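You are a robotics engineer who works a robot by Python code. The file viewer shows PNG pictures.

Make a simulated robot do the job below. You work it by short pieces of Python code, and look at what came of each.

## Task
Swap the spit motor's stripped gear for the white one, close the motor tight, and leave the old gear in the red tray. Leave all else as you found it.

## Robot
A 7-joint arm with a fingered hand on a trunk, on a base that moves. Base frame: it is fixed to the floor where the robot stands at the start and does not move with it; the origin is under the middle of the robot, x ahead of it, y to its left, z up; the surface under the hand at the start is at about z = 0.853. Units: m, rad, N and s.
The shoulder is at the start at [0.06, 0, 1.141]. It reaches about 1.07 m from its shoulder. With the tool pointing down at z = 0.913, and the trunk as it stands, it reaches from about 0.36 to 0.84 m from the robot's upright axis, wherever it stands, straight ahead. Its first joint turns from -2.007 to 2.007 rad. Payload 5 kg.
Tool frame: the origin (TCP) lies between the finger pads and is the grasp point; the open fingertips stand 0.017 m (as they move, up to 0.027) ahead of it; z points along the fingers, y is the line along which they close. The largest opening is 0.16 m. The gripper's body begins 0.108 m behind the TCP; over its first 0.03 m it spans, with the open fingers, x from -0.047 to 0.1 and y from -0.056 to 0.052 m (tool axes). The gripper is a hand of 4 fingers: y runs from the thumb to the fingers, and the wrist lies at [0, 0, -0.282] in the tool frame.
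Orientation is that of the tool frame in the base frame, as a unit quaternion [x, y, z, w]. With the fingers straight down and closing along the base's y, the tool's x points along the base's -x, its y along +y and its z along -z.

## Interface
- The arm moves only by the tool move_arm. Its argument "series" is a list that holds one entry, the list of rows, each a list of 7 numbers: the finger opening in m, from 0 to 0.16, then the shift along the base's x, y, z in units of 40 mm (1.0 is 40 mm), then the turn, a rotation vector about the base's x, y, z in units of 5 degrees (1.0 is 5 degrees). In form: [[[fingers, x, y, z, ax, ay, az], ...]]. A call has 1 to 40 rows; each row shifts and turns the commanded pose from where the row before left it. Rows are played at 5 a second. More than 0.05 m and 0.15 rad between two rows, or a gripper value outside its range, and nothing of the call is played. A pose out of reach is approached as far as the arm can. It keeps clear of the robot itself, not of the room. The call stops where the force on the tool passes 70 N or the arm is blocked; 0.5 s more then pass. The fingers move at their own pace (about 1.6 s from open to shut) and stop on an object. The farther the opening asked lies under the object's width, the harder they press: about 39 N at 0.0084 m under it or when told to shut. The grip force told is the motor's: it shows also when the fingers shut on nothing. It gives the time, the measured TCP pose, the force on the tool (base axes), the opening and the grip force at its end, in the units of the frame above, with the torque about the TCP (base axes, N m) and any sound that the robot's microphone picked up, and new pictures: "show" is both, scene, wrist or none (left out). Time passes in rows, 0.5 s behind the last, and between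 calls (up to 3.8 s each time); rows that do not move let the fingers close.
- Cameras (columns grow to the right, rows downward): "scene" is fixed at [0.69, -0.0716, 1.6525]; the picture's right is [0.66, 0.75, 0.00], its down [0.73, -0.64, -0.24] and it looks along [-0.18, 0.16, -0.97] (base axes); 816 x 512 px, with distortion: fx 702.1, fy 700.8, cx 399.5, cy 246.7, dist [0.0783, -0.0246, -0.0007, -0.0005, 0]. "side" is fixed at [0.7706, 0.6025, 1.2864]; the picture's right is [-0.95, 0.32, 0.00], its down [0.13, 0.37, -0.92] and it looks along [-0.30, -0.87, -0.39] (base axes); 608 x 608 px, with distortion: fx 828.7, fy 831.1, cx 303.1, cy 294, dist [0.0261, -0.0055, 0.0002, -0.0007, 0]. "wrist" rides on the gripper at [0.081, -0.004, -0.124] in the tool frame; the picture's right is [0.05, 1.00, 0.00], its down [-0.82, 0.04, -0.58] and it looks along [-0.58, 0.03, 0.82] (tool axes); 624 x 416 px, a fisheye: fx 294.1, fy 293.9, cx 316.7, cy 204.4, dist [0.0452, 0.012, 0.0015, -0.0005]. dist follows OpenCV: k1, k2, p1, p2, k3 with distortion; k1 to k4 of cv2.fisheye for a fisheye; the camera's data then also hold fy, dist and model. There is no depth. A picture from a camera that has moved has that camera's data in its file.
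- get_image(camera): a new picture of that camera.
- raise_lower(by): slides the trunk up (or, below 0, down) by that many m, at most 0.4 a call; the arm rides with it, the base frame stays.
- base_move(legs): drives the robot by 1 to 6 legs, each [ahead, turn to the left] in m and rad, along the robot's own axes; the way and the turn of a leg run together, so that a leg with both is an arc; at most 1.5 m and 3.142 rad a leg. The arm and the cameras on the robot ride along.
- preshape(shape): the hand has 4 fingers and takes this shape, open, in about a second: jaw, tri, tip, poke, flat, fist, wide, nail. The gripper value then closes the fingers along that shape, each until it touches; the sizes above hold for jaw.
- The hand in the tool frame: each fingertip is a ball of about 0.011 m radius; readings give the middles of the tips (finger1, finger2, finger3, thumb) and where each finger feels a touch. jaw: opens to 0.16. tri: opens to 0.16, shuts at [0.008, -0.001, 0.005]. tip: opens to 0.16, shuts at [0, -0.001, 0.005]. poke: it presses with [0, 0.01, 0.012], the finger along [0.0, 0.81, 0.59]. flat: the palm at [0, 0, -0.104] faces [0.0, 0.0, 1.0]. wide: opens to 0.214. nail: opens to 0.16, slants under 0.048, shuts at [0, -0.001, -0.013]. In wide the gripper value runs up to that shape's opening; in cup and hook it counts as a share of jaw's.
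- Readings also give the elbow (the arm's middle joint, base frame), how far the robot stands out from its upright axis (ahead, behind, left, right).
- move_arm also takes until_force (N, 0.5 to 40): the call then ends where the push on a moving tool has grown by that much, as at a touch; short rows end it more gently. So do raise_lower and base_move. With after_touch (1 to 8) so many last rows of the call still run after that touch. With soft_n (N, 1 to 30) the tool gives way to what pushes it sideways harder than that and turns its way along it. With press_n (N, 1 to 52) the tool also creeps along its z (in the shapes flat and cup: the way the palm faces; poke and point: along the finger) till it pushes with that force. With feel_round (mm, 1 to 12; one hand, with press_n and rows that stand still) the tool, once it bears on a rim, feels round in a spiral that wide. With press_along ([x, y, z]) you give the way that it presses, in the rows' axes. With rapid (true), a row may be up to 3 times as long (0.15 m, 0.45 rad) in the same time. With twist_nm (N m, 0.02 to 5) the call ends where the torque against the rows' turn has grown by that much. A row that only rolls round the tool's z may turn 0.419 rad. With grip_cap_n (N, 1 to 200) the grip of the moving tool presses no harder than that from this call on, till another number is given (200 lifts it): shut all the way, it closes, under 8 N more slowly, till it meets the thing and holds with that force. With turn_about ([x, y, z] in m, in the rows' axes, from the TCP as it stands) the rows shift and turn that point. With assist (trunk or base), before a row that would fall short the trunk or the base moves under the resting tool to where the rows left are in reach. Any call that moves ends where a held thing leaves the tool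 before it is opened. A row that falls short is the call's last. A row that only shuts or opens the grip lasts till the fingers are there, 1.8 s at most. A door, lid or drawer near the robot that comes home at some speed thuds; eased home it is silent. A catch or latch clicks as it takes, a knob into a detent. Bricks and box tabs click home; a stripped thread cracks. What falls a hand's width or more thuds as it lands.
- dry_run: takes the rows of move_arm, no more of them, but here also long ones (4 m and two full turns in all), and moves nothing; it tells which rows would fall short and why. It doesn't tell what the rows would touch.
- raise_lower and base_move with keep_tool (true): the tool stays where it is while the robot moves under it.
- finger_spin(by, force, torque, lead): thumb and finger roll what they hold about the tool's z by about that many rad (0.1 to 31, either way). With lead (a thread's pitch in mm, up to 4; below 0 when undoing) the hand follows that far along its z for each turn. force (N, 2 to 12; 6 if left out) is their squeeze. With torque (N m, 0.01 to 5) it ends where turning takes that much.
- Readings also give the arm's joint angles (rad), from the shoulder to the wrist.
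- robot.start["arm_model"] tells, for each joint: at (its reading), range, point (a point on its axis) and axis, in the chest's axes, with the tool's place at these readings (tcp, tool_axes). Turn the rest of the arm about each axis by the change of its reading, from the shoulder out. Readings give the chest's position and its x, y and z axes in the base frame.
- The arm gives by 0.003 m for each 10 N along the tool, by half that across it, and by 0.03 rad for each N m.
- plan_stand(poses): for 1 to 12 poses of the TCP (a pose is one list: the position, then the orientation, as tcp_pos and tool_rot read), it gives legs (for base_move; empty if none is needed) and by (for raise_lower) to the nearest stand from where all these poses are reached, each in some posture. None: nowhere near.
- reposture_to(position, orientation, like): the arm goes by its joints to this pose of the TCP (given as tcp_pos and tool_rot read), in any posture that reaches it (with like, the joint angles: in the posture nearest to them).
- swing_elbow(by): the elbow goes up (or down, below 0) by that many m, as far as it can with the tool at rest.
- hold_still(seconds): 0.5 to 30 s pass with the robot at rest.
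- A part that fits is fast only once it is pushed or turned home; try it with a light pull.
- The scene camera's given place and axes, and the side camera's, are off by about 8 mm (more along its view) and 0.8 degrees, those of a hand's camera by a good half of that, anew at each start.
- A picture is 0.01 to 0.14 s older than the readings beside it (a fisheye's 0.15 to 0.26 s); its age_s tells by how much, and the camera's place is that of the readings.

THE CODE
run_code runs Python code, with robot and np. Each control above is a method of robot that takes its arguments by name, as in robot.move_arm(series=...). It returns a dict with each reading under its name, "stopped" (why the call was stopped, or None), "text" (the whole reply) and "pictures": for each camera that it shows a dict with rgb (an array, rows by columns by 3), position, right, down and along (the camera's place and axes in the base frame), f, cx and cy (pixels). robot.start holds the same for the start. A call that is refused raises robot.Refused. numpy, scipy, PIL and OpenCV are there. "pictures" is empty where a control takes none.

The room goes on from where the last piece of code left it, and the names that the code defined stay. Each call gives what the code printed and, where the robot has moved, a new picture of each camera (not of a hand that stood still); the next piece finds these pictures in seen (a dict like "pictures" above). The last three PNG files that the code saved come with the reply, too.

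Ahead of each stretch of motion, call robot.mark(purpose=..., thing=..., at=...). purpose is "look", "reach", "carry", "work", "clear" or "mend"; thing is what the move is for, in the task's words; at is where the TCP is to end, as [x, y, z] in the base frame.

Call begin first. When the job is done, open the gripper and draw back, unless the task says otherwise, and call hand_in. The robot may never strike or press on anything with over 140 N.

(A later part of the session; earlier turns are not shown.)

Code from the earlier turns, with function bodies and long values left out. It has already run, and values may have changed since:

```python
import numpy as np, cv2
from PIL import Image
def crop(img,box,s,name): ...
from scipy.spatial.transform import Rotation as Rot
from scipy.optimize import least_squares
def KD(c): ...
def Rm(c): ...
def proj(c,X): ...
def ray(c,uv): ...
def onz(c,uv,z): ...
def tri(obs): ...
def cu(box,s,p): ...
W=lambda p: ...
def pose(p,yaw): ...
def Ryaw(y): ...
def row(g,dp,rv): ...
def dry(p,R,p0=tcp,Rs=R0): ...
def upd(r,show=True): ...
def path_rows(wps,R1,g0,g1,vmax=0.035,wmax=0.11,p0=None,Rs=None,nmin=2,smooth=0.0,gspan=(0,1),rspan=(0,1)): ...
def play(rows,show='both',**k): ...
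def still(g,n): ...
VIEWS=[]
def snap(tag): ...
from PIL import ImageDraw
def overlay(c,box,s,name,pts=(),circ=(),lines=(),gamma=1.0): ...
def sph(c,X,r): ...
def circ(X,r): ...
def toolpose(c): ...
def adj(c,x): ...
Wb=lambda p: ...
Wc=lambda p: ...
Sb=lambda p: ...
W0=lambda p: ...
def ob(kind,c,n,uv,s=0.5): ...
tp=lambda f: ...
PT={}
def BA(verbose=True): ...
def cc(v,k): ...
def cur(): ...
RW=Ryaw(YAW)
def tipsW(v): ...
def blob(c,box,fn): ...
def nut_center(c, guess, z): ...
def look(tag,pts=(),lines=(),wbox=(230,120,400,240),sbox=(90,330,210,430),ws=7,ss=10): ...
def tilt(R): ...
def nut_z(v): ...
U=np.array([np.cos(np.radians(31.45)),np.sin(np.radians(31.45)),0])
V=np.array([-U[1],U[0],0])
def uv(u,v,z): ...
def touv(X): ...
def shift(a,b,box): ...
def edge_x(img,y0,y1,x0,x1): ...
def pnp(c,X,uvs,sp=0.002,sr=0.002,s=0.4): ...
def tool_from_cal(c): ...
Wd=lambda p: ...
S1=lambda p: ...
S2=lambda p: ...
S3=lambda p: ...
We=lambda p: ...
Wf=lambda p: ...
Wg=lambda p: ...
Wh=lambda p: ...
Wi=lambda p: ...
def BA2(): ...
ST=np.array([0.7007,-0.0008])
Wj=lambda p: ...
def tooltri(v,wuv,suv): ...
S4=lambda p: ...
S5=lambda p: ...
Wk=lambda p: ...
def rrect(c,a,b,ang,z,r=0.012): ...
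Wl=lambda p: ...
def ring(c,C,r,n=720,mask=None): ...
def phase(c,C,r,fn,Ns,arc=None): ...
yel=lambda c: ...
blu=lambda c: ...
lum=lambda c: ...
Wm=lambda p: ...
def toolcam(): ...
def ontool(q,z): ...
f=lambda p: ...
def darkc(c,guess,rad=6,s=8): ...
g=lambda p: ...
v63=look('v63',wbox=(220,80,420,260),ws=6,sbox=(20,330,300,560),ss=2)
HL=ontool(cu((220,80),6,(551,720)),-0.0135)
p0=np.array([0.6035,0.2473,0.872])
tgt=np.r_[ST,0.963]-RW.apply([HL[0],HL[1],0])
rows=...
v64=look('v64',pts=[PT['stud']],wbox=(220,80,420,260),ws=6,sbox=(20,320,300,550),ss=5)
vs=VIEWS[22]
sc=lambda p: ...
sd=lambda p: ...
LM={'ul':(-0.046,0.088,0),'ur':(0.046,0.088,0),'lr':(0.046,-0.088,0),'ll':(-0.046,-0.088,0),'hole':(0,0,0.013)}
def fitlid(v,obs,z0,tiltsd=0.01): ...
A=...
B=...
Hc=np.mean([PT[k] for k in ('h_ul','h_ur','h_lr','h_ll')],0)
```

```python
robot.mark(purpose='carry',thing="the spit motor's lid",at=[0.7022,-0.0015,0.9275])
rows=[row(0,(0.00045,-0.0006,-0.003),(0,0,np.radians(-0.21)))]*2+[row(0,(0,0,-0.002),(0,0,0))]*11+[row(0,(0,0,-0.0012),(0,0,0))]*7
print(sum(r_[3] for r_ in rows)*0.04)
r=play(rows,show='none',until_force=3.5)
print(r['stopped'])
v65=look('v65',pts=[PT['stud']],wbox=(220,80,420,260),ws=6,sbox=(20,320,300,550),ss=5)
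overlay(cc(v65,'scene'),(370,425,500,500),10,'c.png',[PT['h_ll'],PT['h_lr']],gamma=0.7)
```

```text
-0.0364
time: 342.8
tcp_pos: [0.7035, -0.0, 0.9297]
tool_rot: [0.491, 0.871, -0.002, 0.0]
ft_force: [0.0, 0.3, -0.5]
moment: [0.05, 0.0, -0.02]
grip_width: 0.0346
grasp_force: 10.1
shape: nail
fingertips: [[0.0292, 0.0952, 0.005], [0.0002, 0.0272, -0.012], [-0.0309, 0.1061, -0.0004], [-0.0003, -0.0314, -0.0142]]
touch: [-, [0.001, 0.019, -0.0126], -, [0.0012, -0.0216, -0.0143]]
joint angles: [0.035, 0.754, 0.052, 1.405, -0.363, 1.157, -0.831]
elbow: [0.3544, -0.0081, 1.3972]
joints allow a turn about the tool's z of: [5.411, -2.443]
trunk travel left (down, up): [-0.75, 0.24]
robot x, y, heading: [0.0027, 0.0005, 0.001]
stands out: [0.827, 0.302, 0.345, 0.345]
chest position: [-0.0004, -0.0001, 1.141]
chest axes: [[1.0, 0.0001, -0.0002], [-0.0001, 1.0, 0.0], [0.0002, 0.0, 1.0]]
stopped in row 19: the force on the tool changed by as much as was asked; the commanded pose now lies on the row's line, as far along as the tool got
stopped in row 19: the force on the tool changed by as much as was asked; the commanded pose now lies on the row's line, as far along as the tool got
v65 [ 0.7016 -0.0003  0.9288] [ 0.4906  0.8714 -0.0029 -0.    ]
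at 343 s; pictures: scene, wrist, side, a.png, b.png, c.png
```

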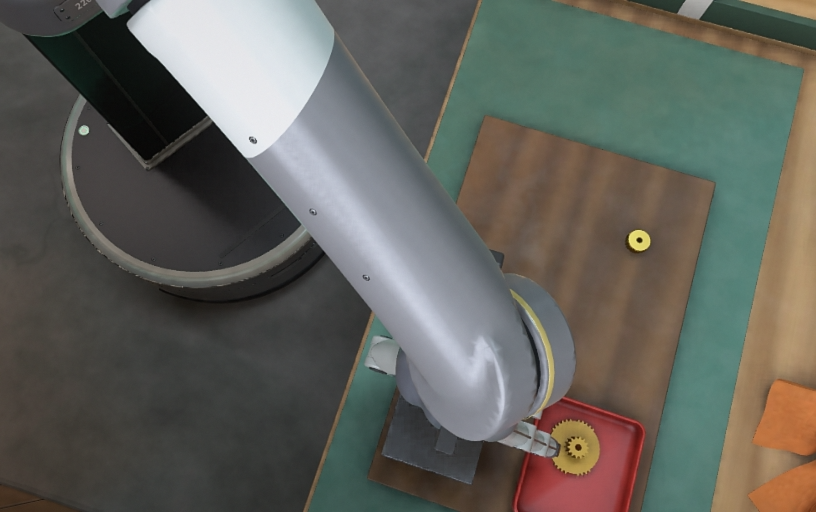

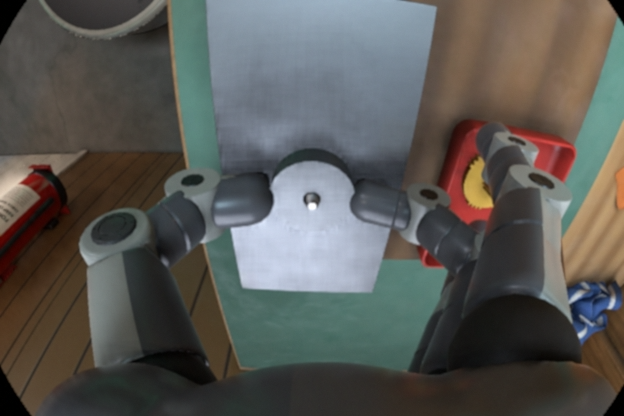

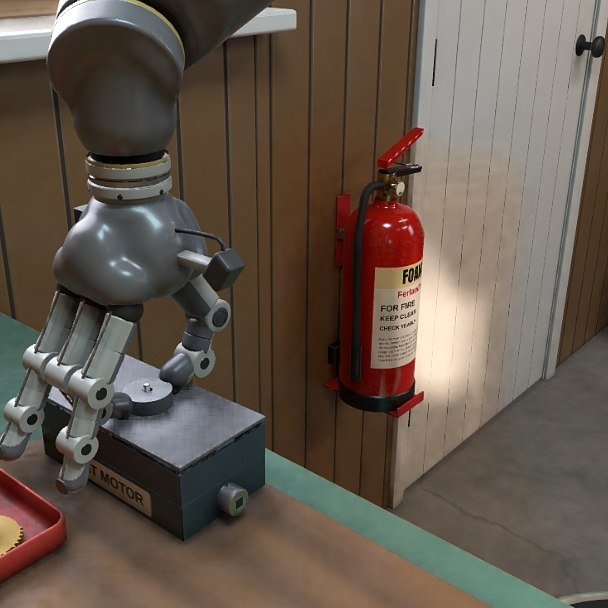

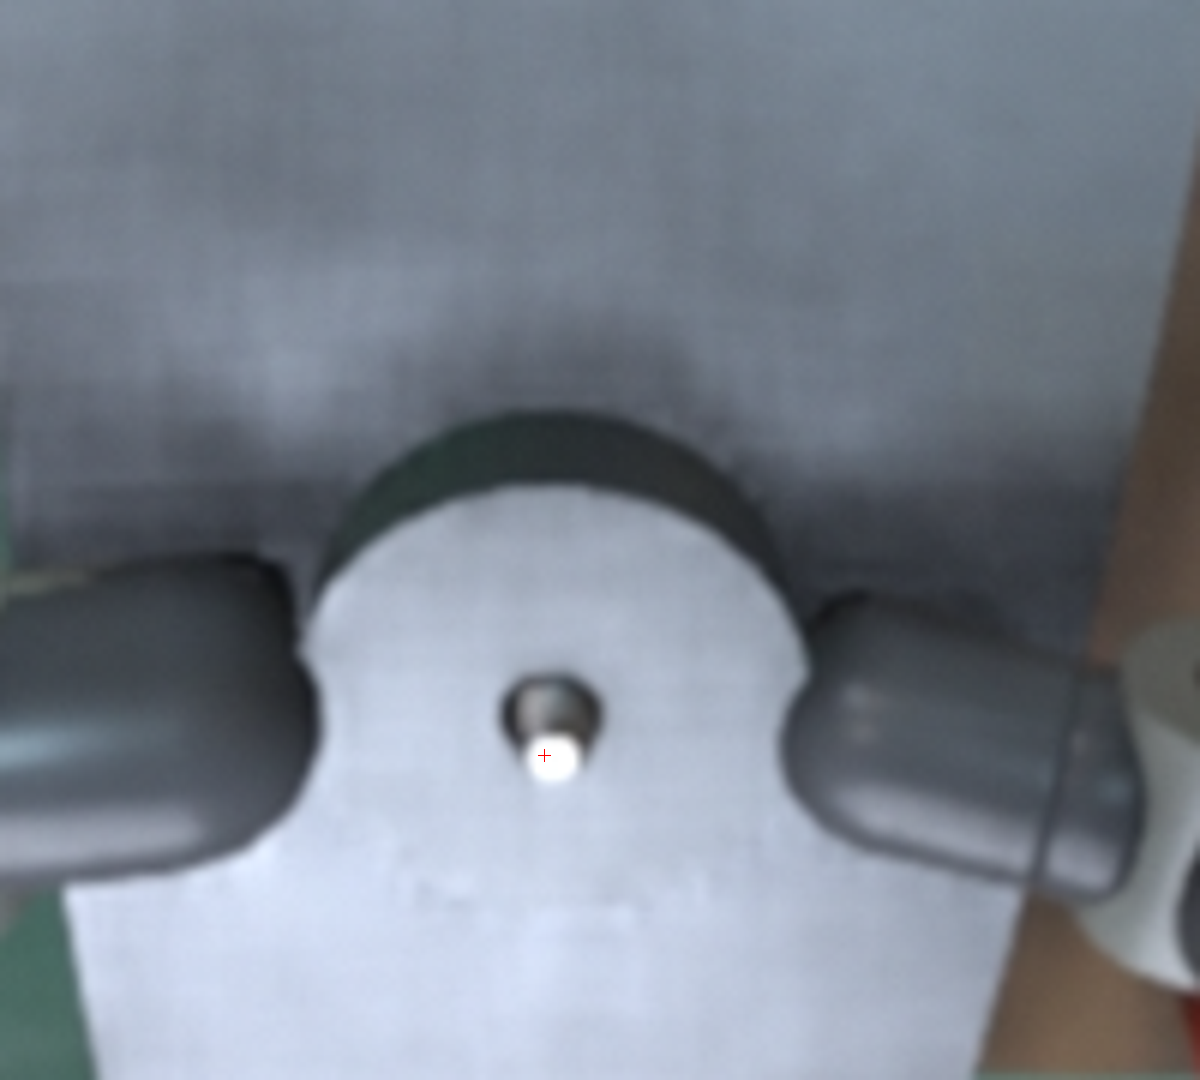

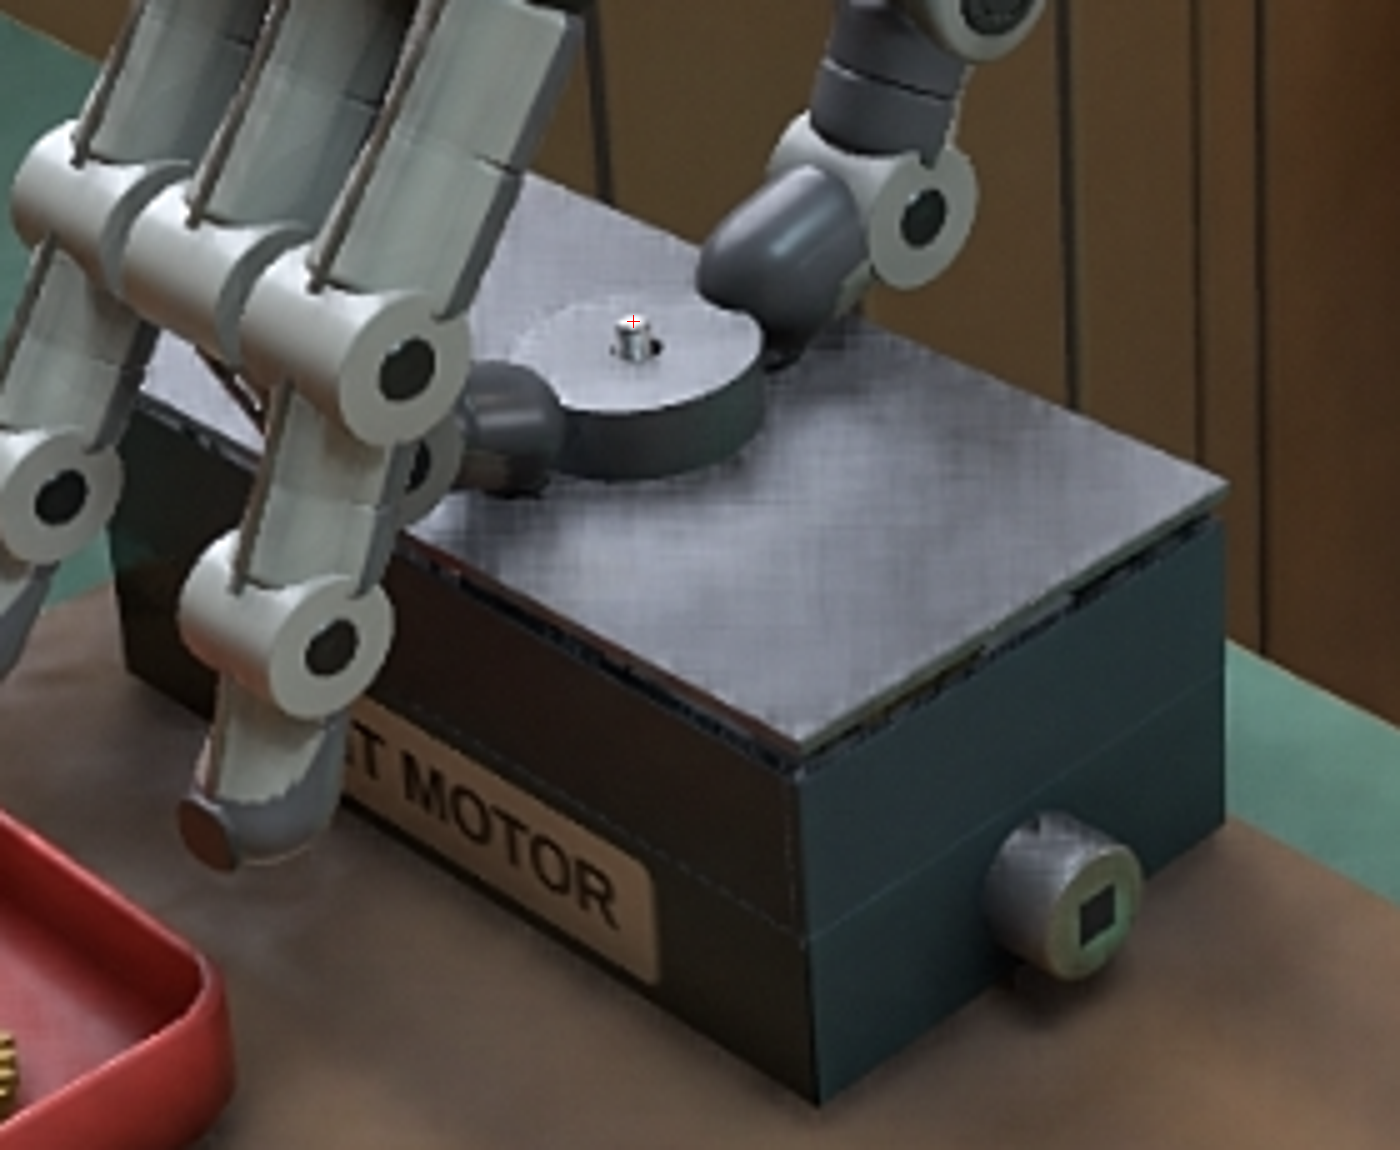

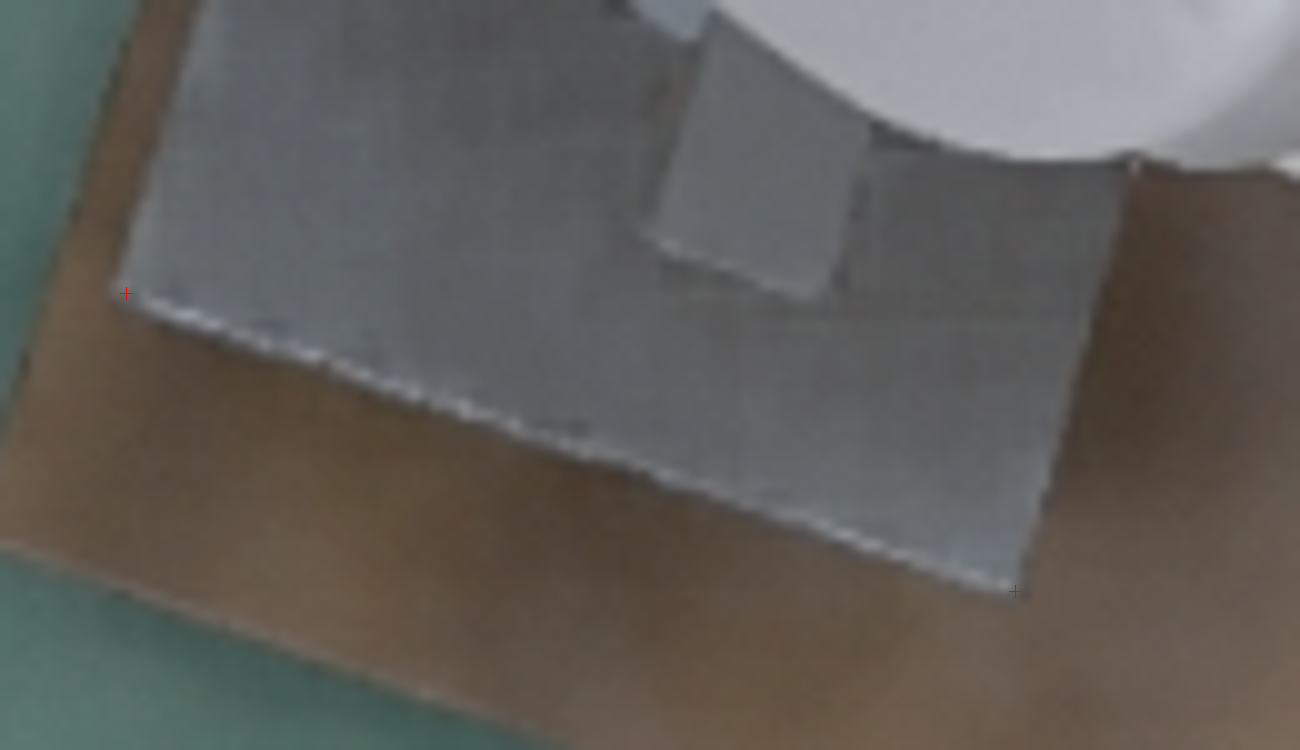

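```python
C_=fitlid(v65,[('scene','ll',sc((115,297))),('scene','lr',sc((1020,600))),('side','ul',sd((1229,484))),('side','ur',sd((799,742))),('side','hole',sd((637,348)))],0.93,tiltsd=0.03); print(C_)
print(C_[0]-B[0],C_[1]-B[1], (C_[0]-B[0])[:2]@np.array(U)[:2], (C_[0]-B[0])[:2]@np.array(V)[:2])
overlay(cc(v65,'side'),(160,400,280,490),12,'a.png',gamma=0.6)
overlay(cc(v64,'side'),(160,365,280,455),12,'b.png',gamma=0.6)
overlay(cc(vs,'side'),(160,400,280,490),12,'c.png',gamma=0.6)
```

```text
(array([ 0.7003, -0.0012,  0.9304]), array([ 0.6391, -0.4913,  0.316 ]), array([-0.06,  0.03, -0.08, -0.37, -0.4 ,  0.05,  0.14,  0.  , -0.08,
       -0.09]))
[ 0.     -0.0001  0.002 ] [ 1.08   -0.274  -0.0026] 3.971306804741623e-06 -8.20579111266542e-05
at 343 s; pictures: a.png, b.png, c.png
```

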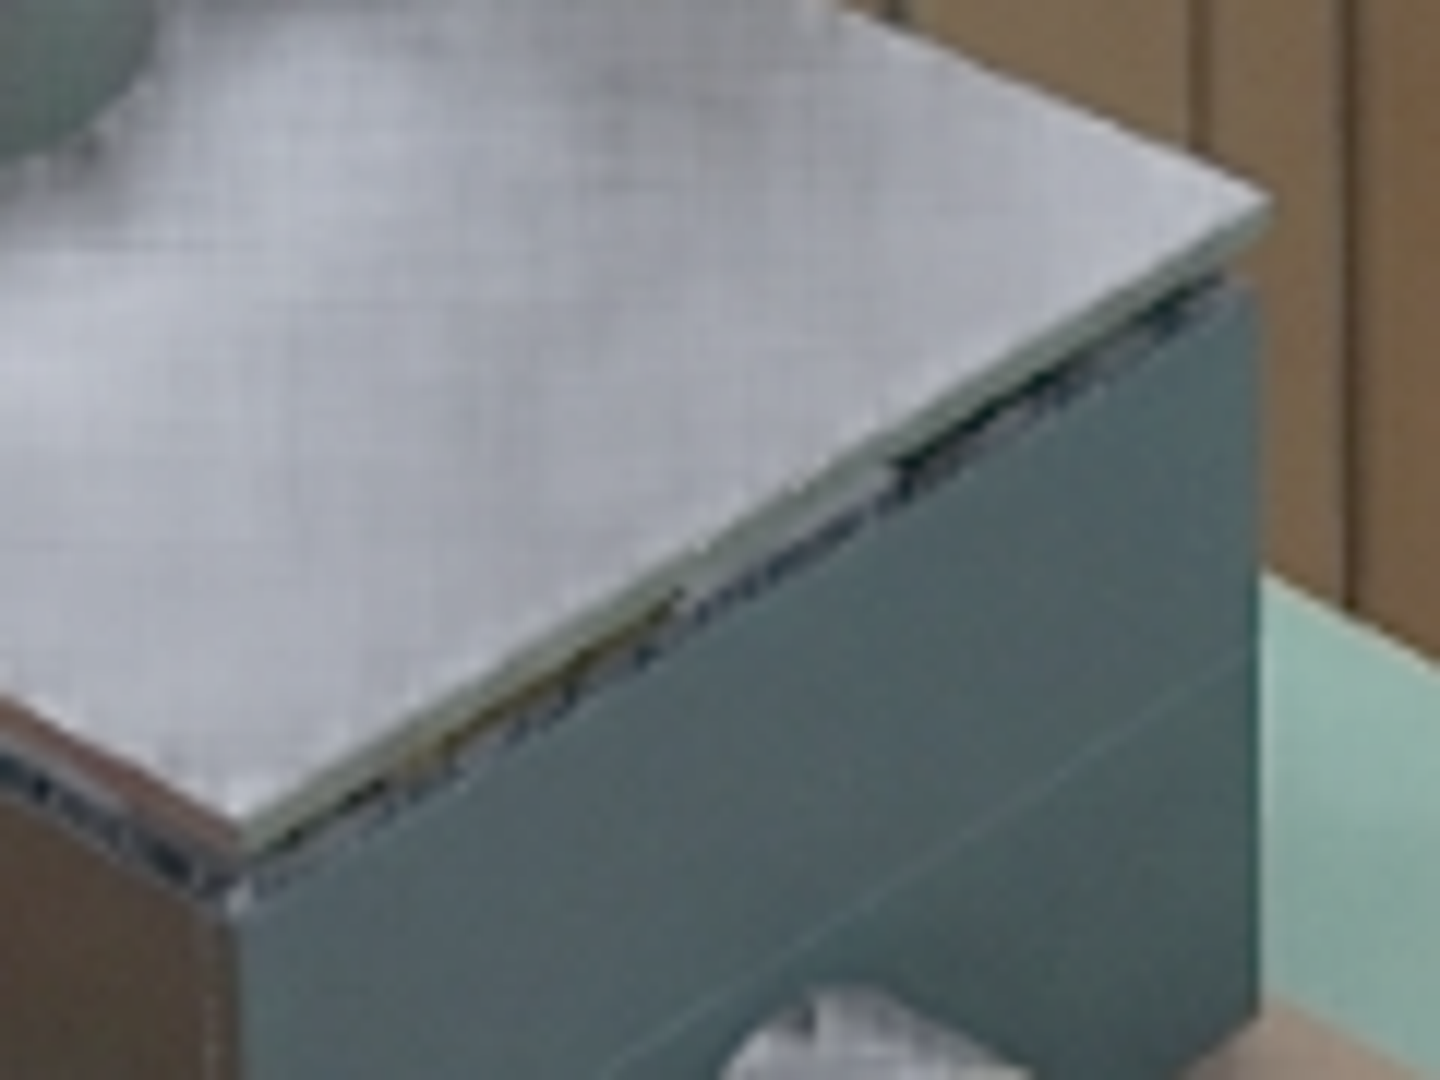

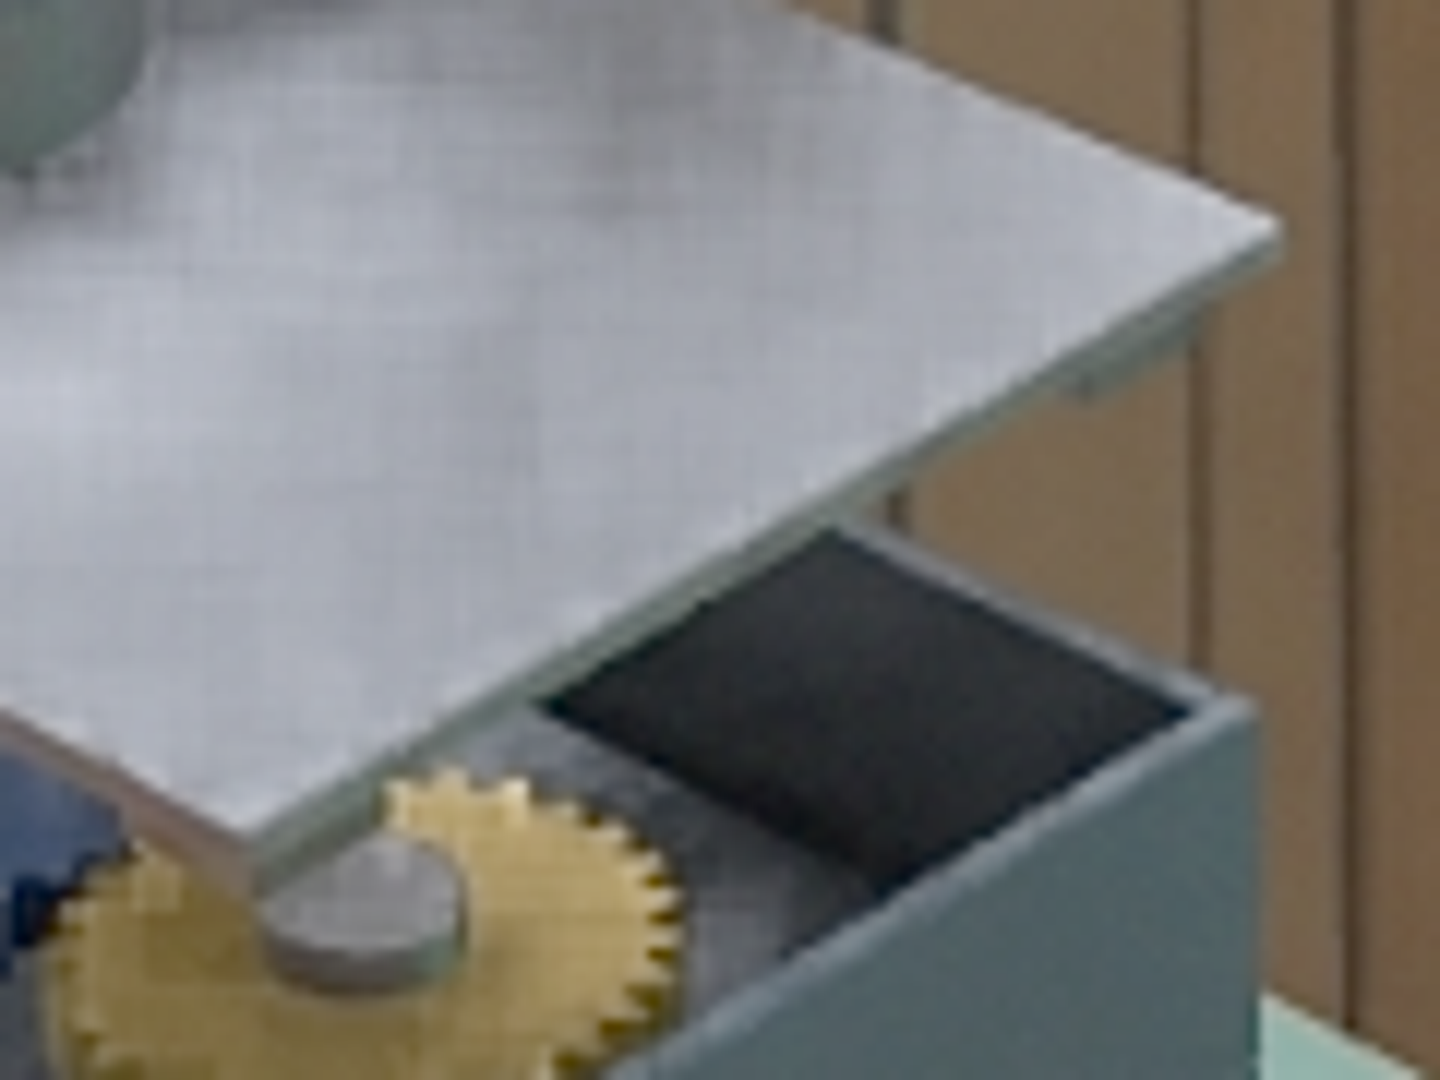

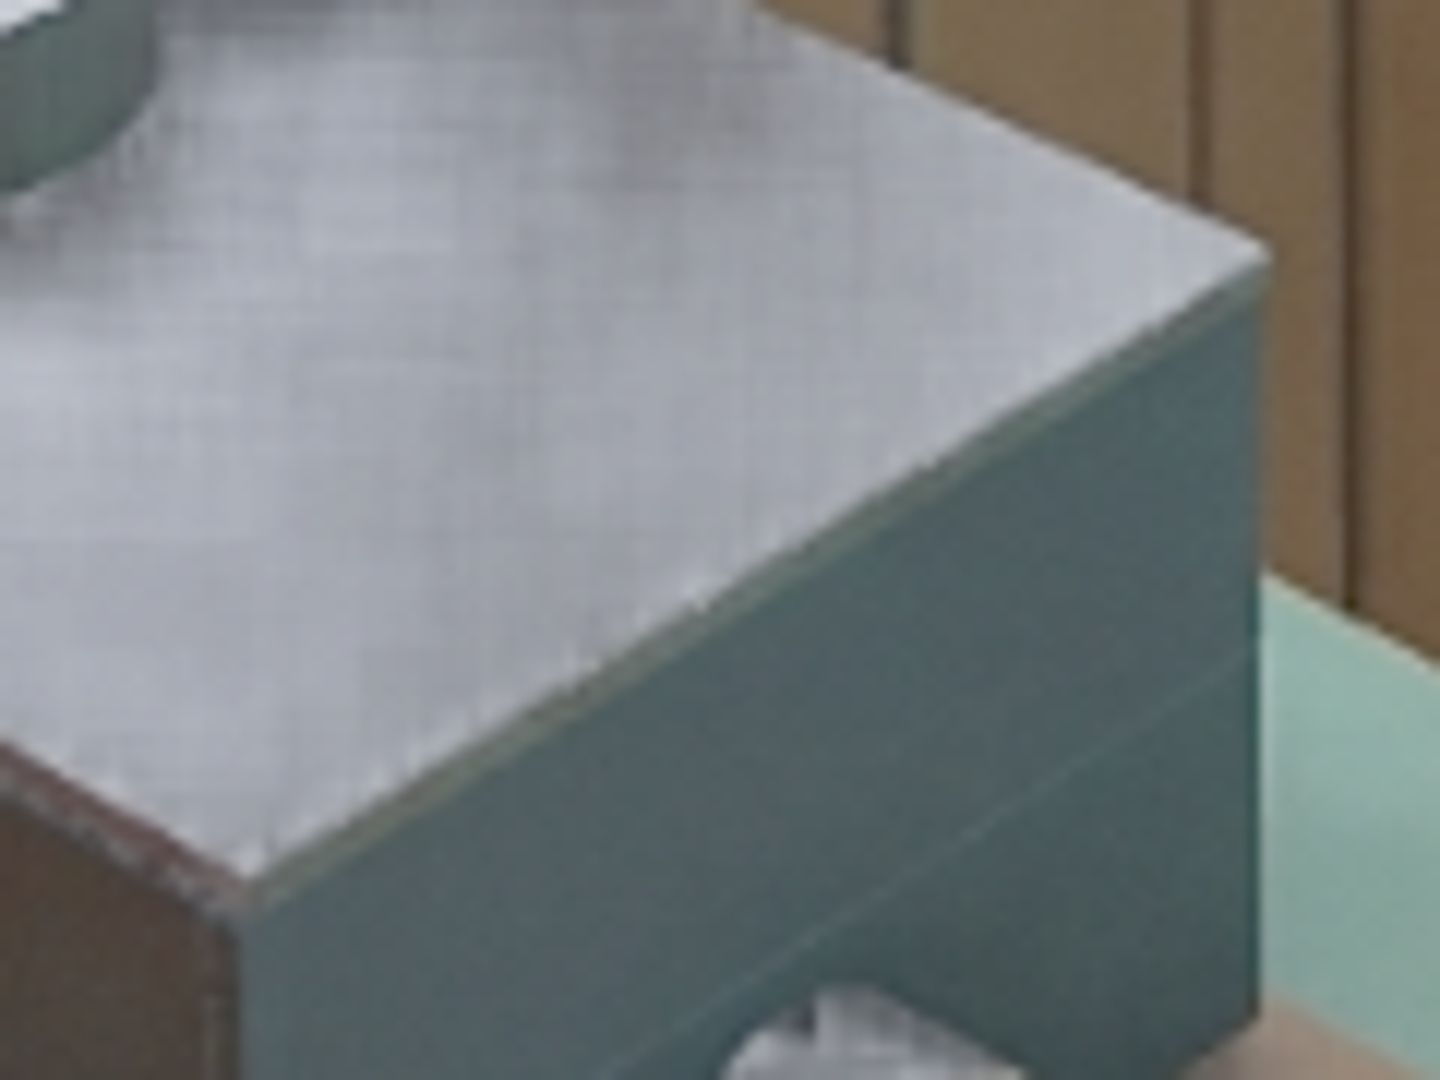

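```python
im=[]
a=cc(v63,'scene')
def cr(c,p,h=12,s=20,gamma=0.7):
    x0,y0=int(p[0])-h,int(p[1])-h
    arr=(255*(c['rgb'][y0:y0+2*h,x0:x0+2*h]/255.)**gamma).astype(np.uint8)
    im=Image.fromarray(arr).resize((2*h*s,2*h*s),Image.BICUBIC); d=ImageDraw.Draw(im)
    for k in range(0,2*h*s,80): d.line([k,0,k,8],fill=(255,0,0)); d.line([0,k,8,k],fill=(255,0,0))
    return np.array(im),(x0,y0)
rowsA=[]
for vv in (v63,v65):
    rowsA.append(np.hstack([cr(cc(vv,'scene'),proj(a,PT[k])[0])[0] for k in ('h_ll','h_lr')]))
Image.fromarray(np.vstack(rowsA)).save('a.png')
a2=cc(v63,'side'); rowsA=[]
for vv in (v63,v65):
    rowsA.append(np.hstack([cr(cc(vv,'side'),proj(a2,PT[k])[0])[0] for k in ('h_ur','h_ul')]))
Image.fromarray(np.vstack(rowsA)).save('b.png')
print([cr(a,proj(a,PT[k])[0])[1] for k in ('h_ll','h_lr')],[cr(a2,proj(a2,PT[k])[0])[1] for k in ('h_ur','h_ul')])
```

```text
[(370, 441), (459, 471)] [(166, 464), (251, 411)]
at 343 s; pictures: a.png, b.png
```

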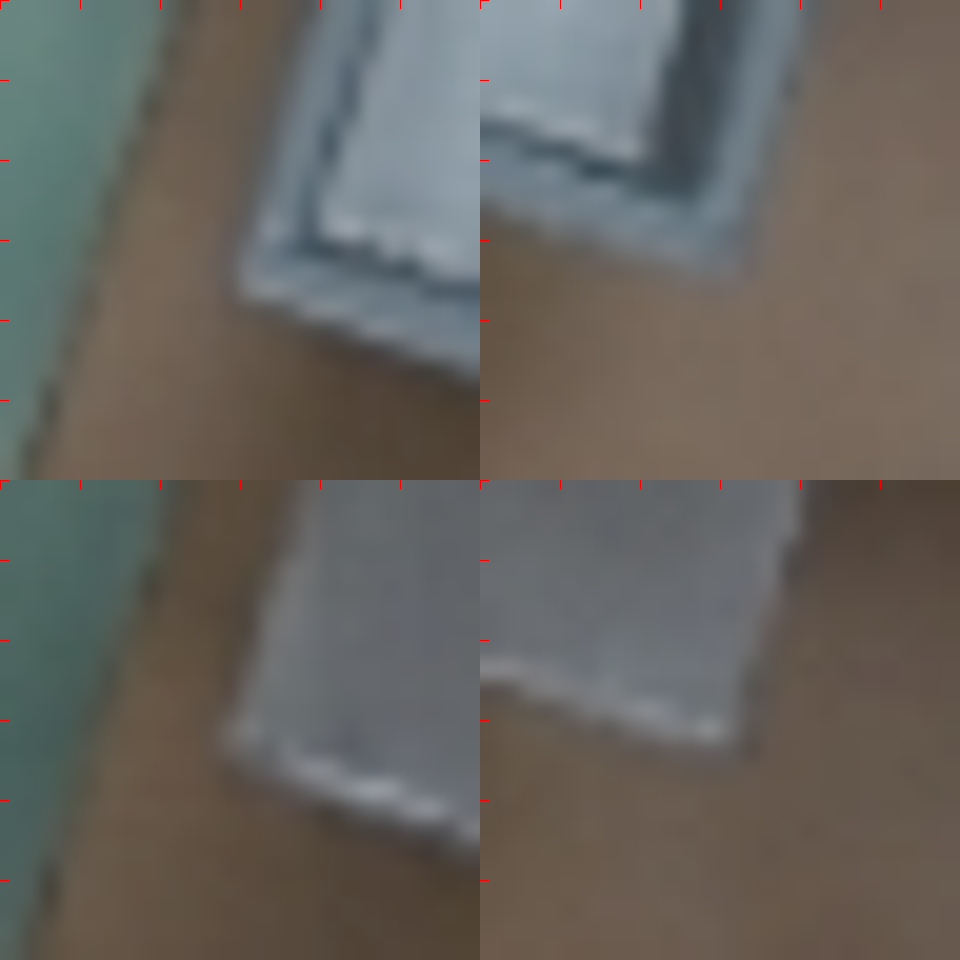

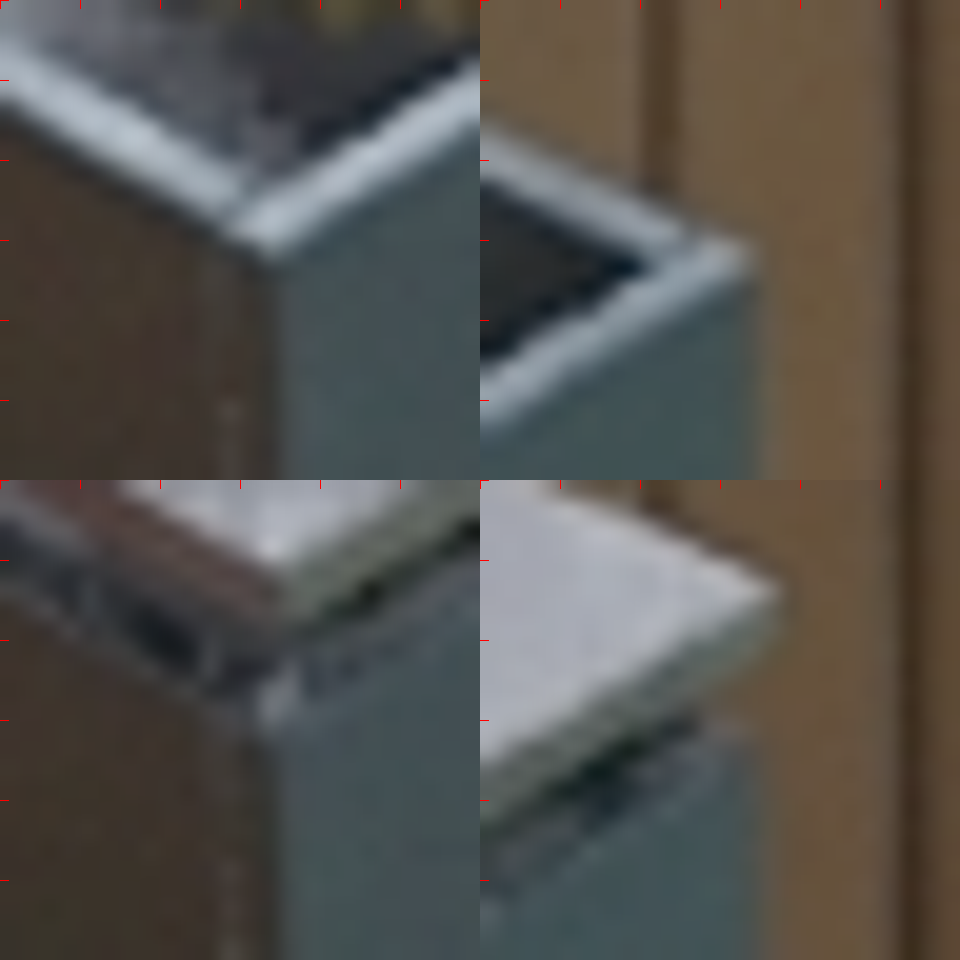

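```python
d=0.0007*np.r_[U[:2],0]-0.0004*np.r_[V[:2],0]
robot.mark(purpose='work',thing="the spit motor's lid",at=[0.7028,-0.0002,0.927])
rows=[row(0,d/2,(0,0,np.radians(-0.07)))]*2+[row(0,(0,0,-0.0007),(0,0,0))]*5
r=play(rows,show='none',until_force=5)
print(r['stopped'])
v66=look('v66',pts=[PT['stud']],wbox=(220,80,420,260),ws=6,sbox=(20,320,300,550),ss=5)
```

```text
time: 344.3
tcp_pos: [0.7022, -0.0017, 0.9295]
tool_rot: [0.491, 0.871, -0.003, 0.001]
ft_force: [-0.3, -0.7, 0.5]
moment: [0.01, -0.02, -0.01]
grip_width: 0.0344
grasp_force: 9.9
shape: nail
fingertips: [[0.0292, 0.0952, 0.005], [0.0002, 0.0272, -0.012], [-0.0309, 0.1061, -0.0004], [-0.0003, -0.0314, -0.0142]]
touch: [-, [0.0013, 0.0191, -0.012], -, [0.0007, -0.0208, -0.0142]]
joint angles: [0.035, 0.756, 0.052, 1.405, -0.363, 1.152, -0.831]
elbow: [0.3552, -0.0094, 1.3958]
joints allow a turn about the tool's z of: [5.411, -2.443]
trunk travel left (down, up): [-0.75, 0.24]
robot x, y, heading: [0.0027, 0.0005, 0.001]
stands out: [0.827, 0.302, 0.345, 0.345]
chest position: [-0.0006, -0.0, 1.1411]
chest axes: [[1.0, 0.0, 0.0], [0.0, 1.0, -0.0001], [0.0, 0.0001, 1.0]]
None
v66 [ 0.7021 -0.0018  0.9272] [ 0.4898  0.8718 -0.0023  0.0012]
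at 344 s; pictures: scene, wrist, side, a.png, b.png
```

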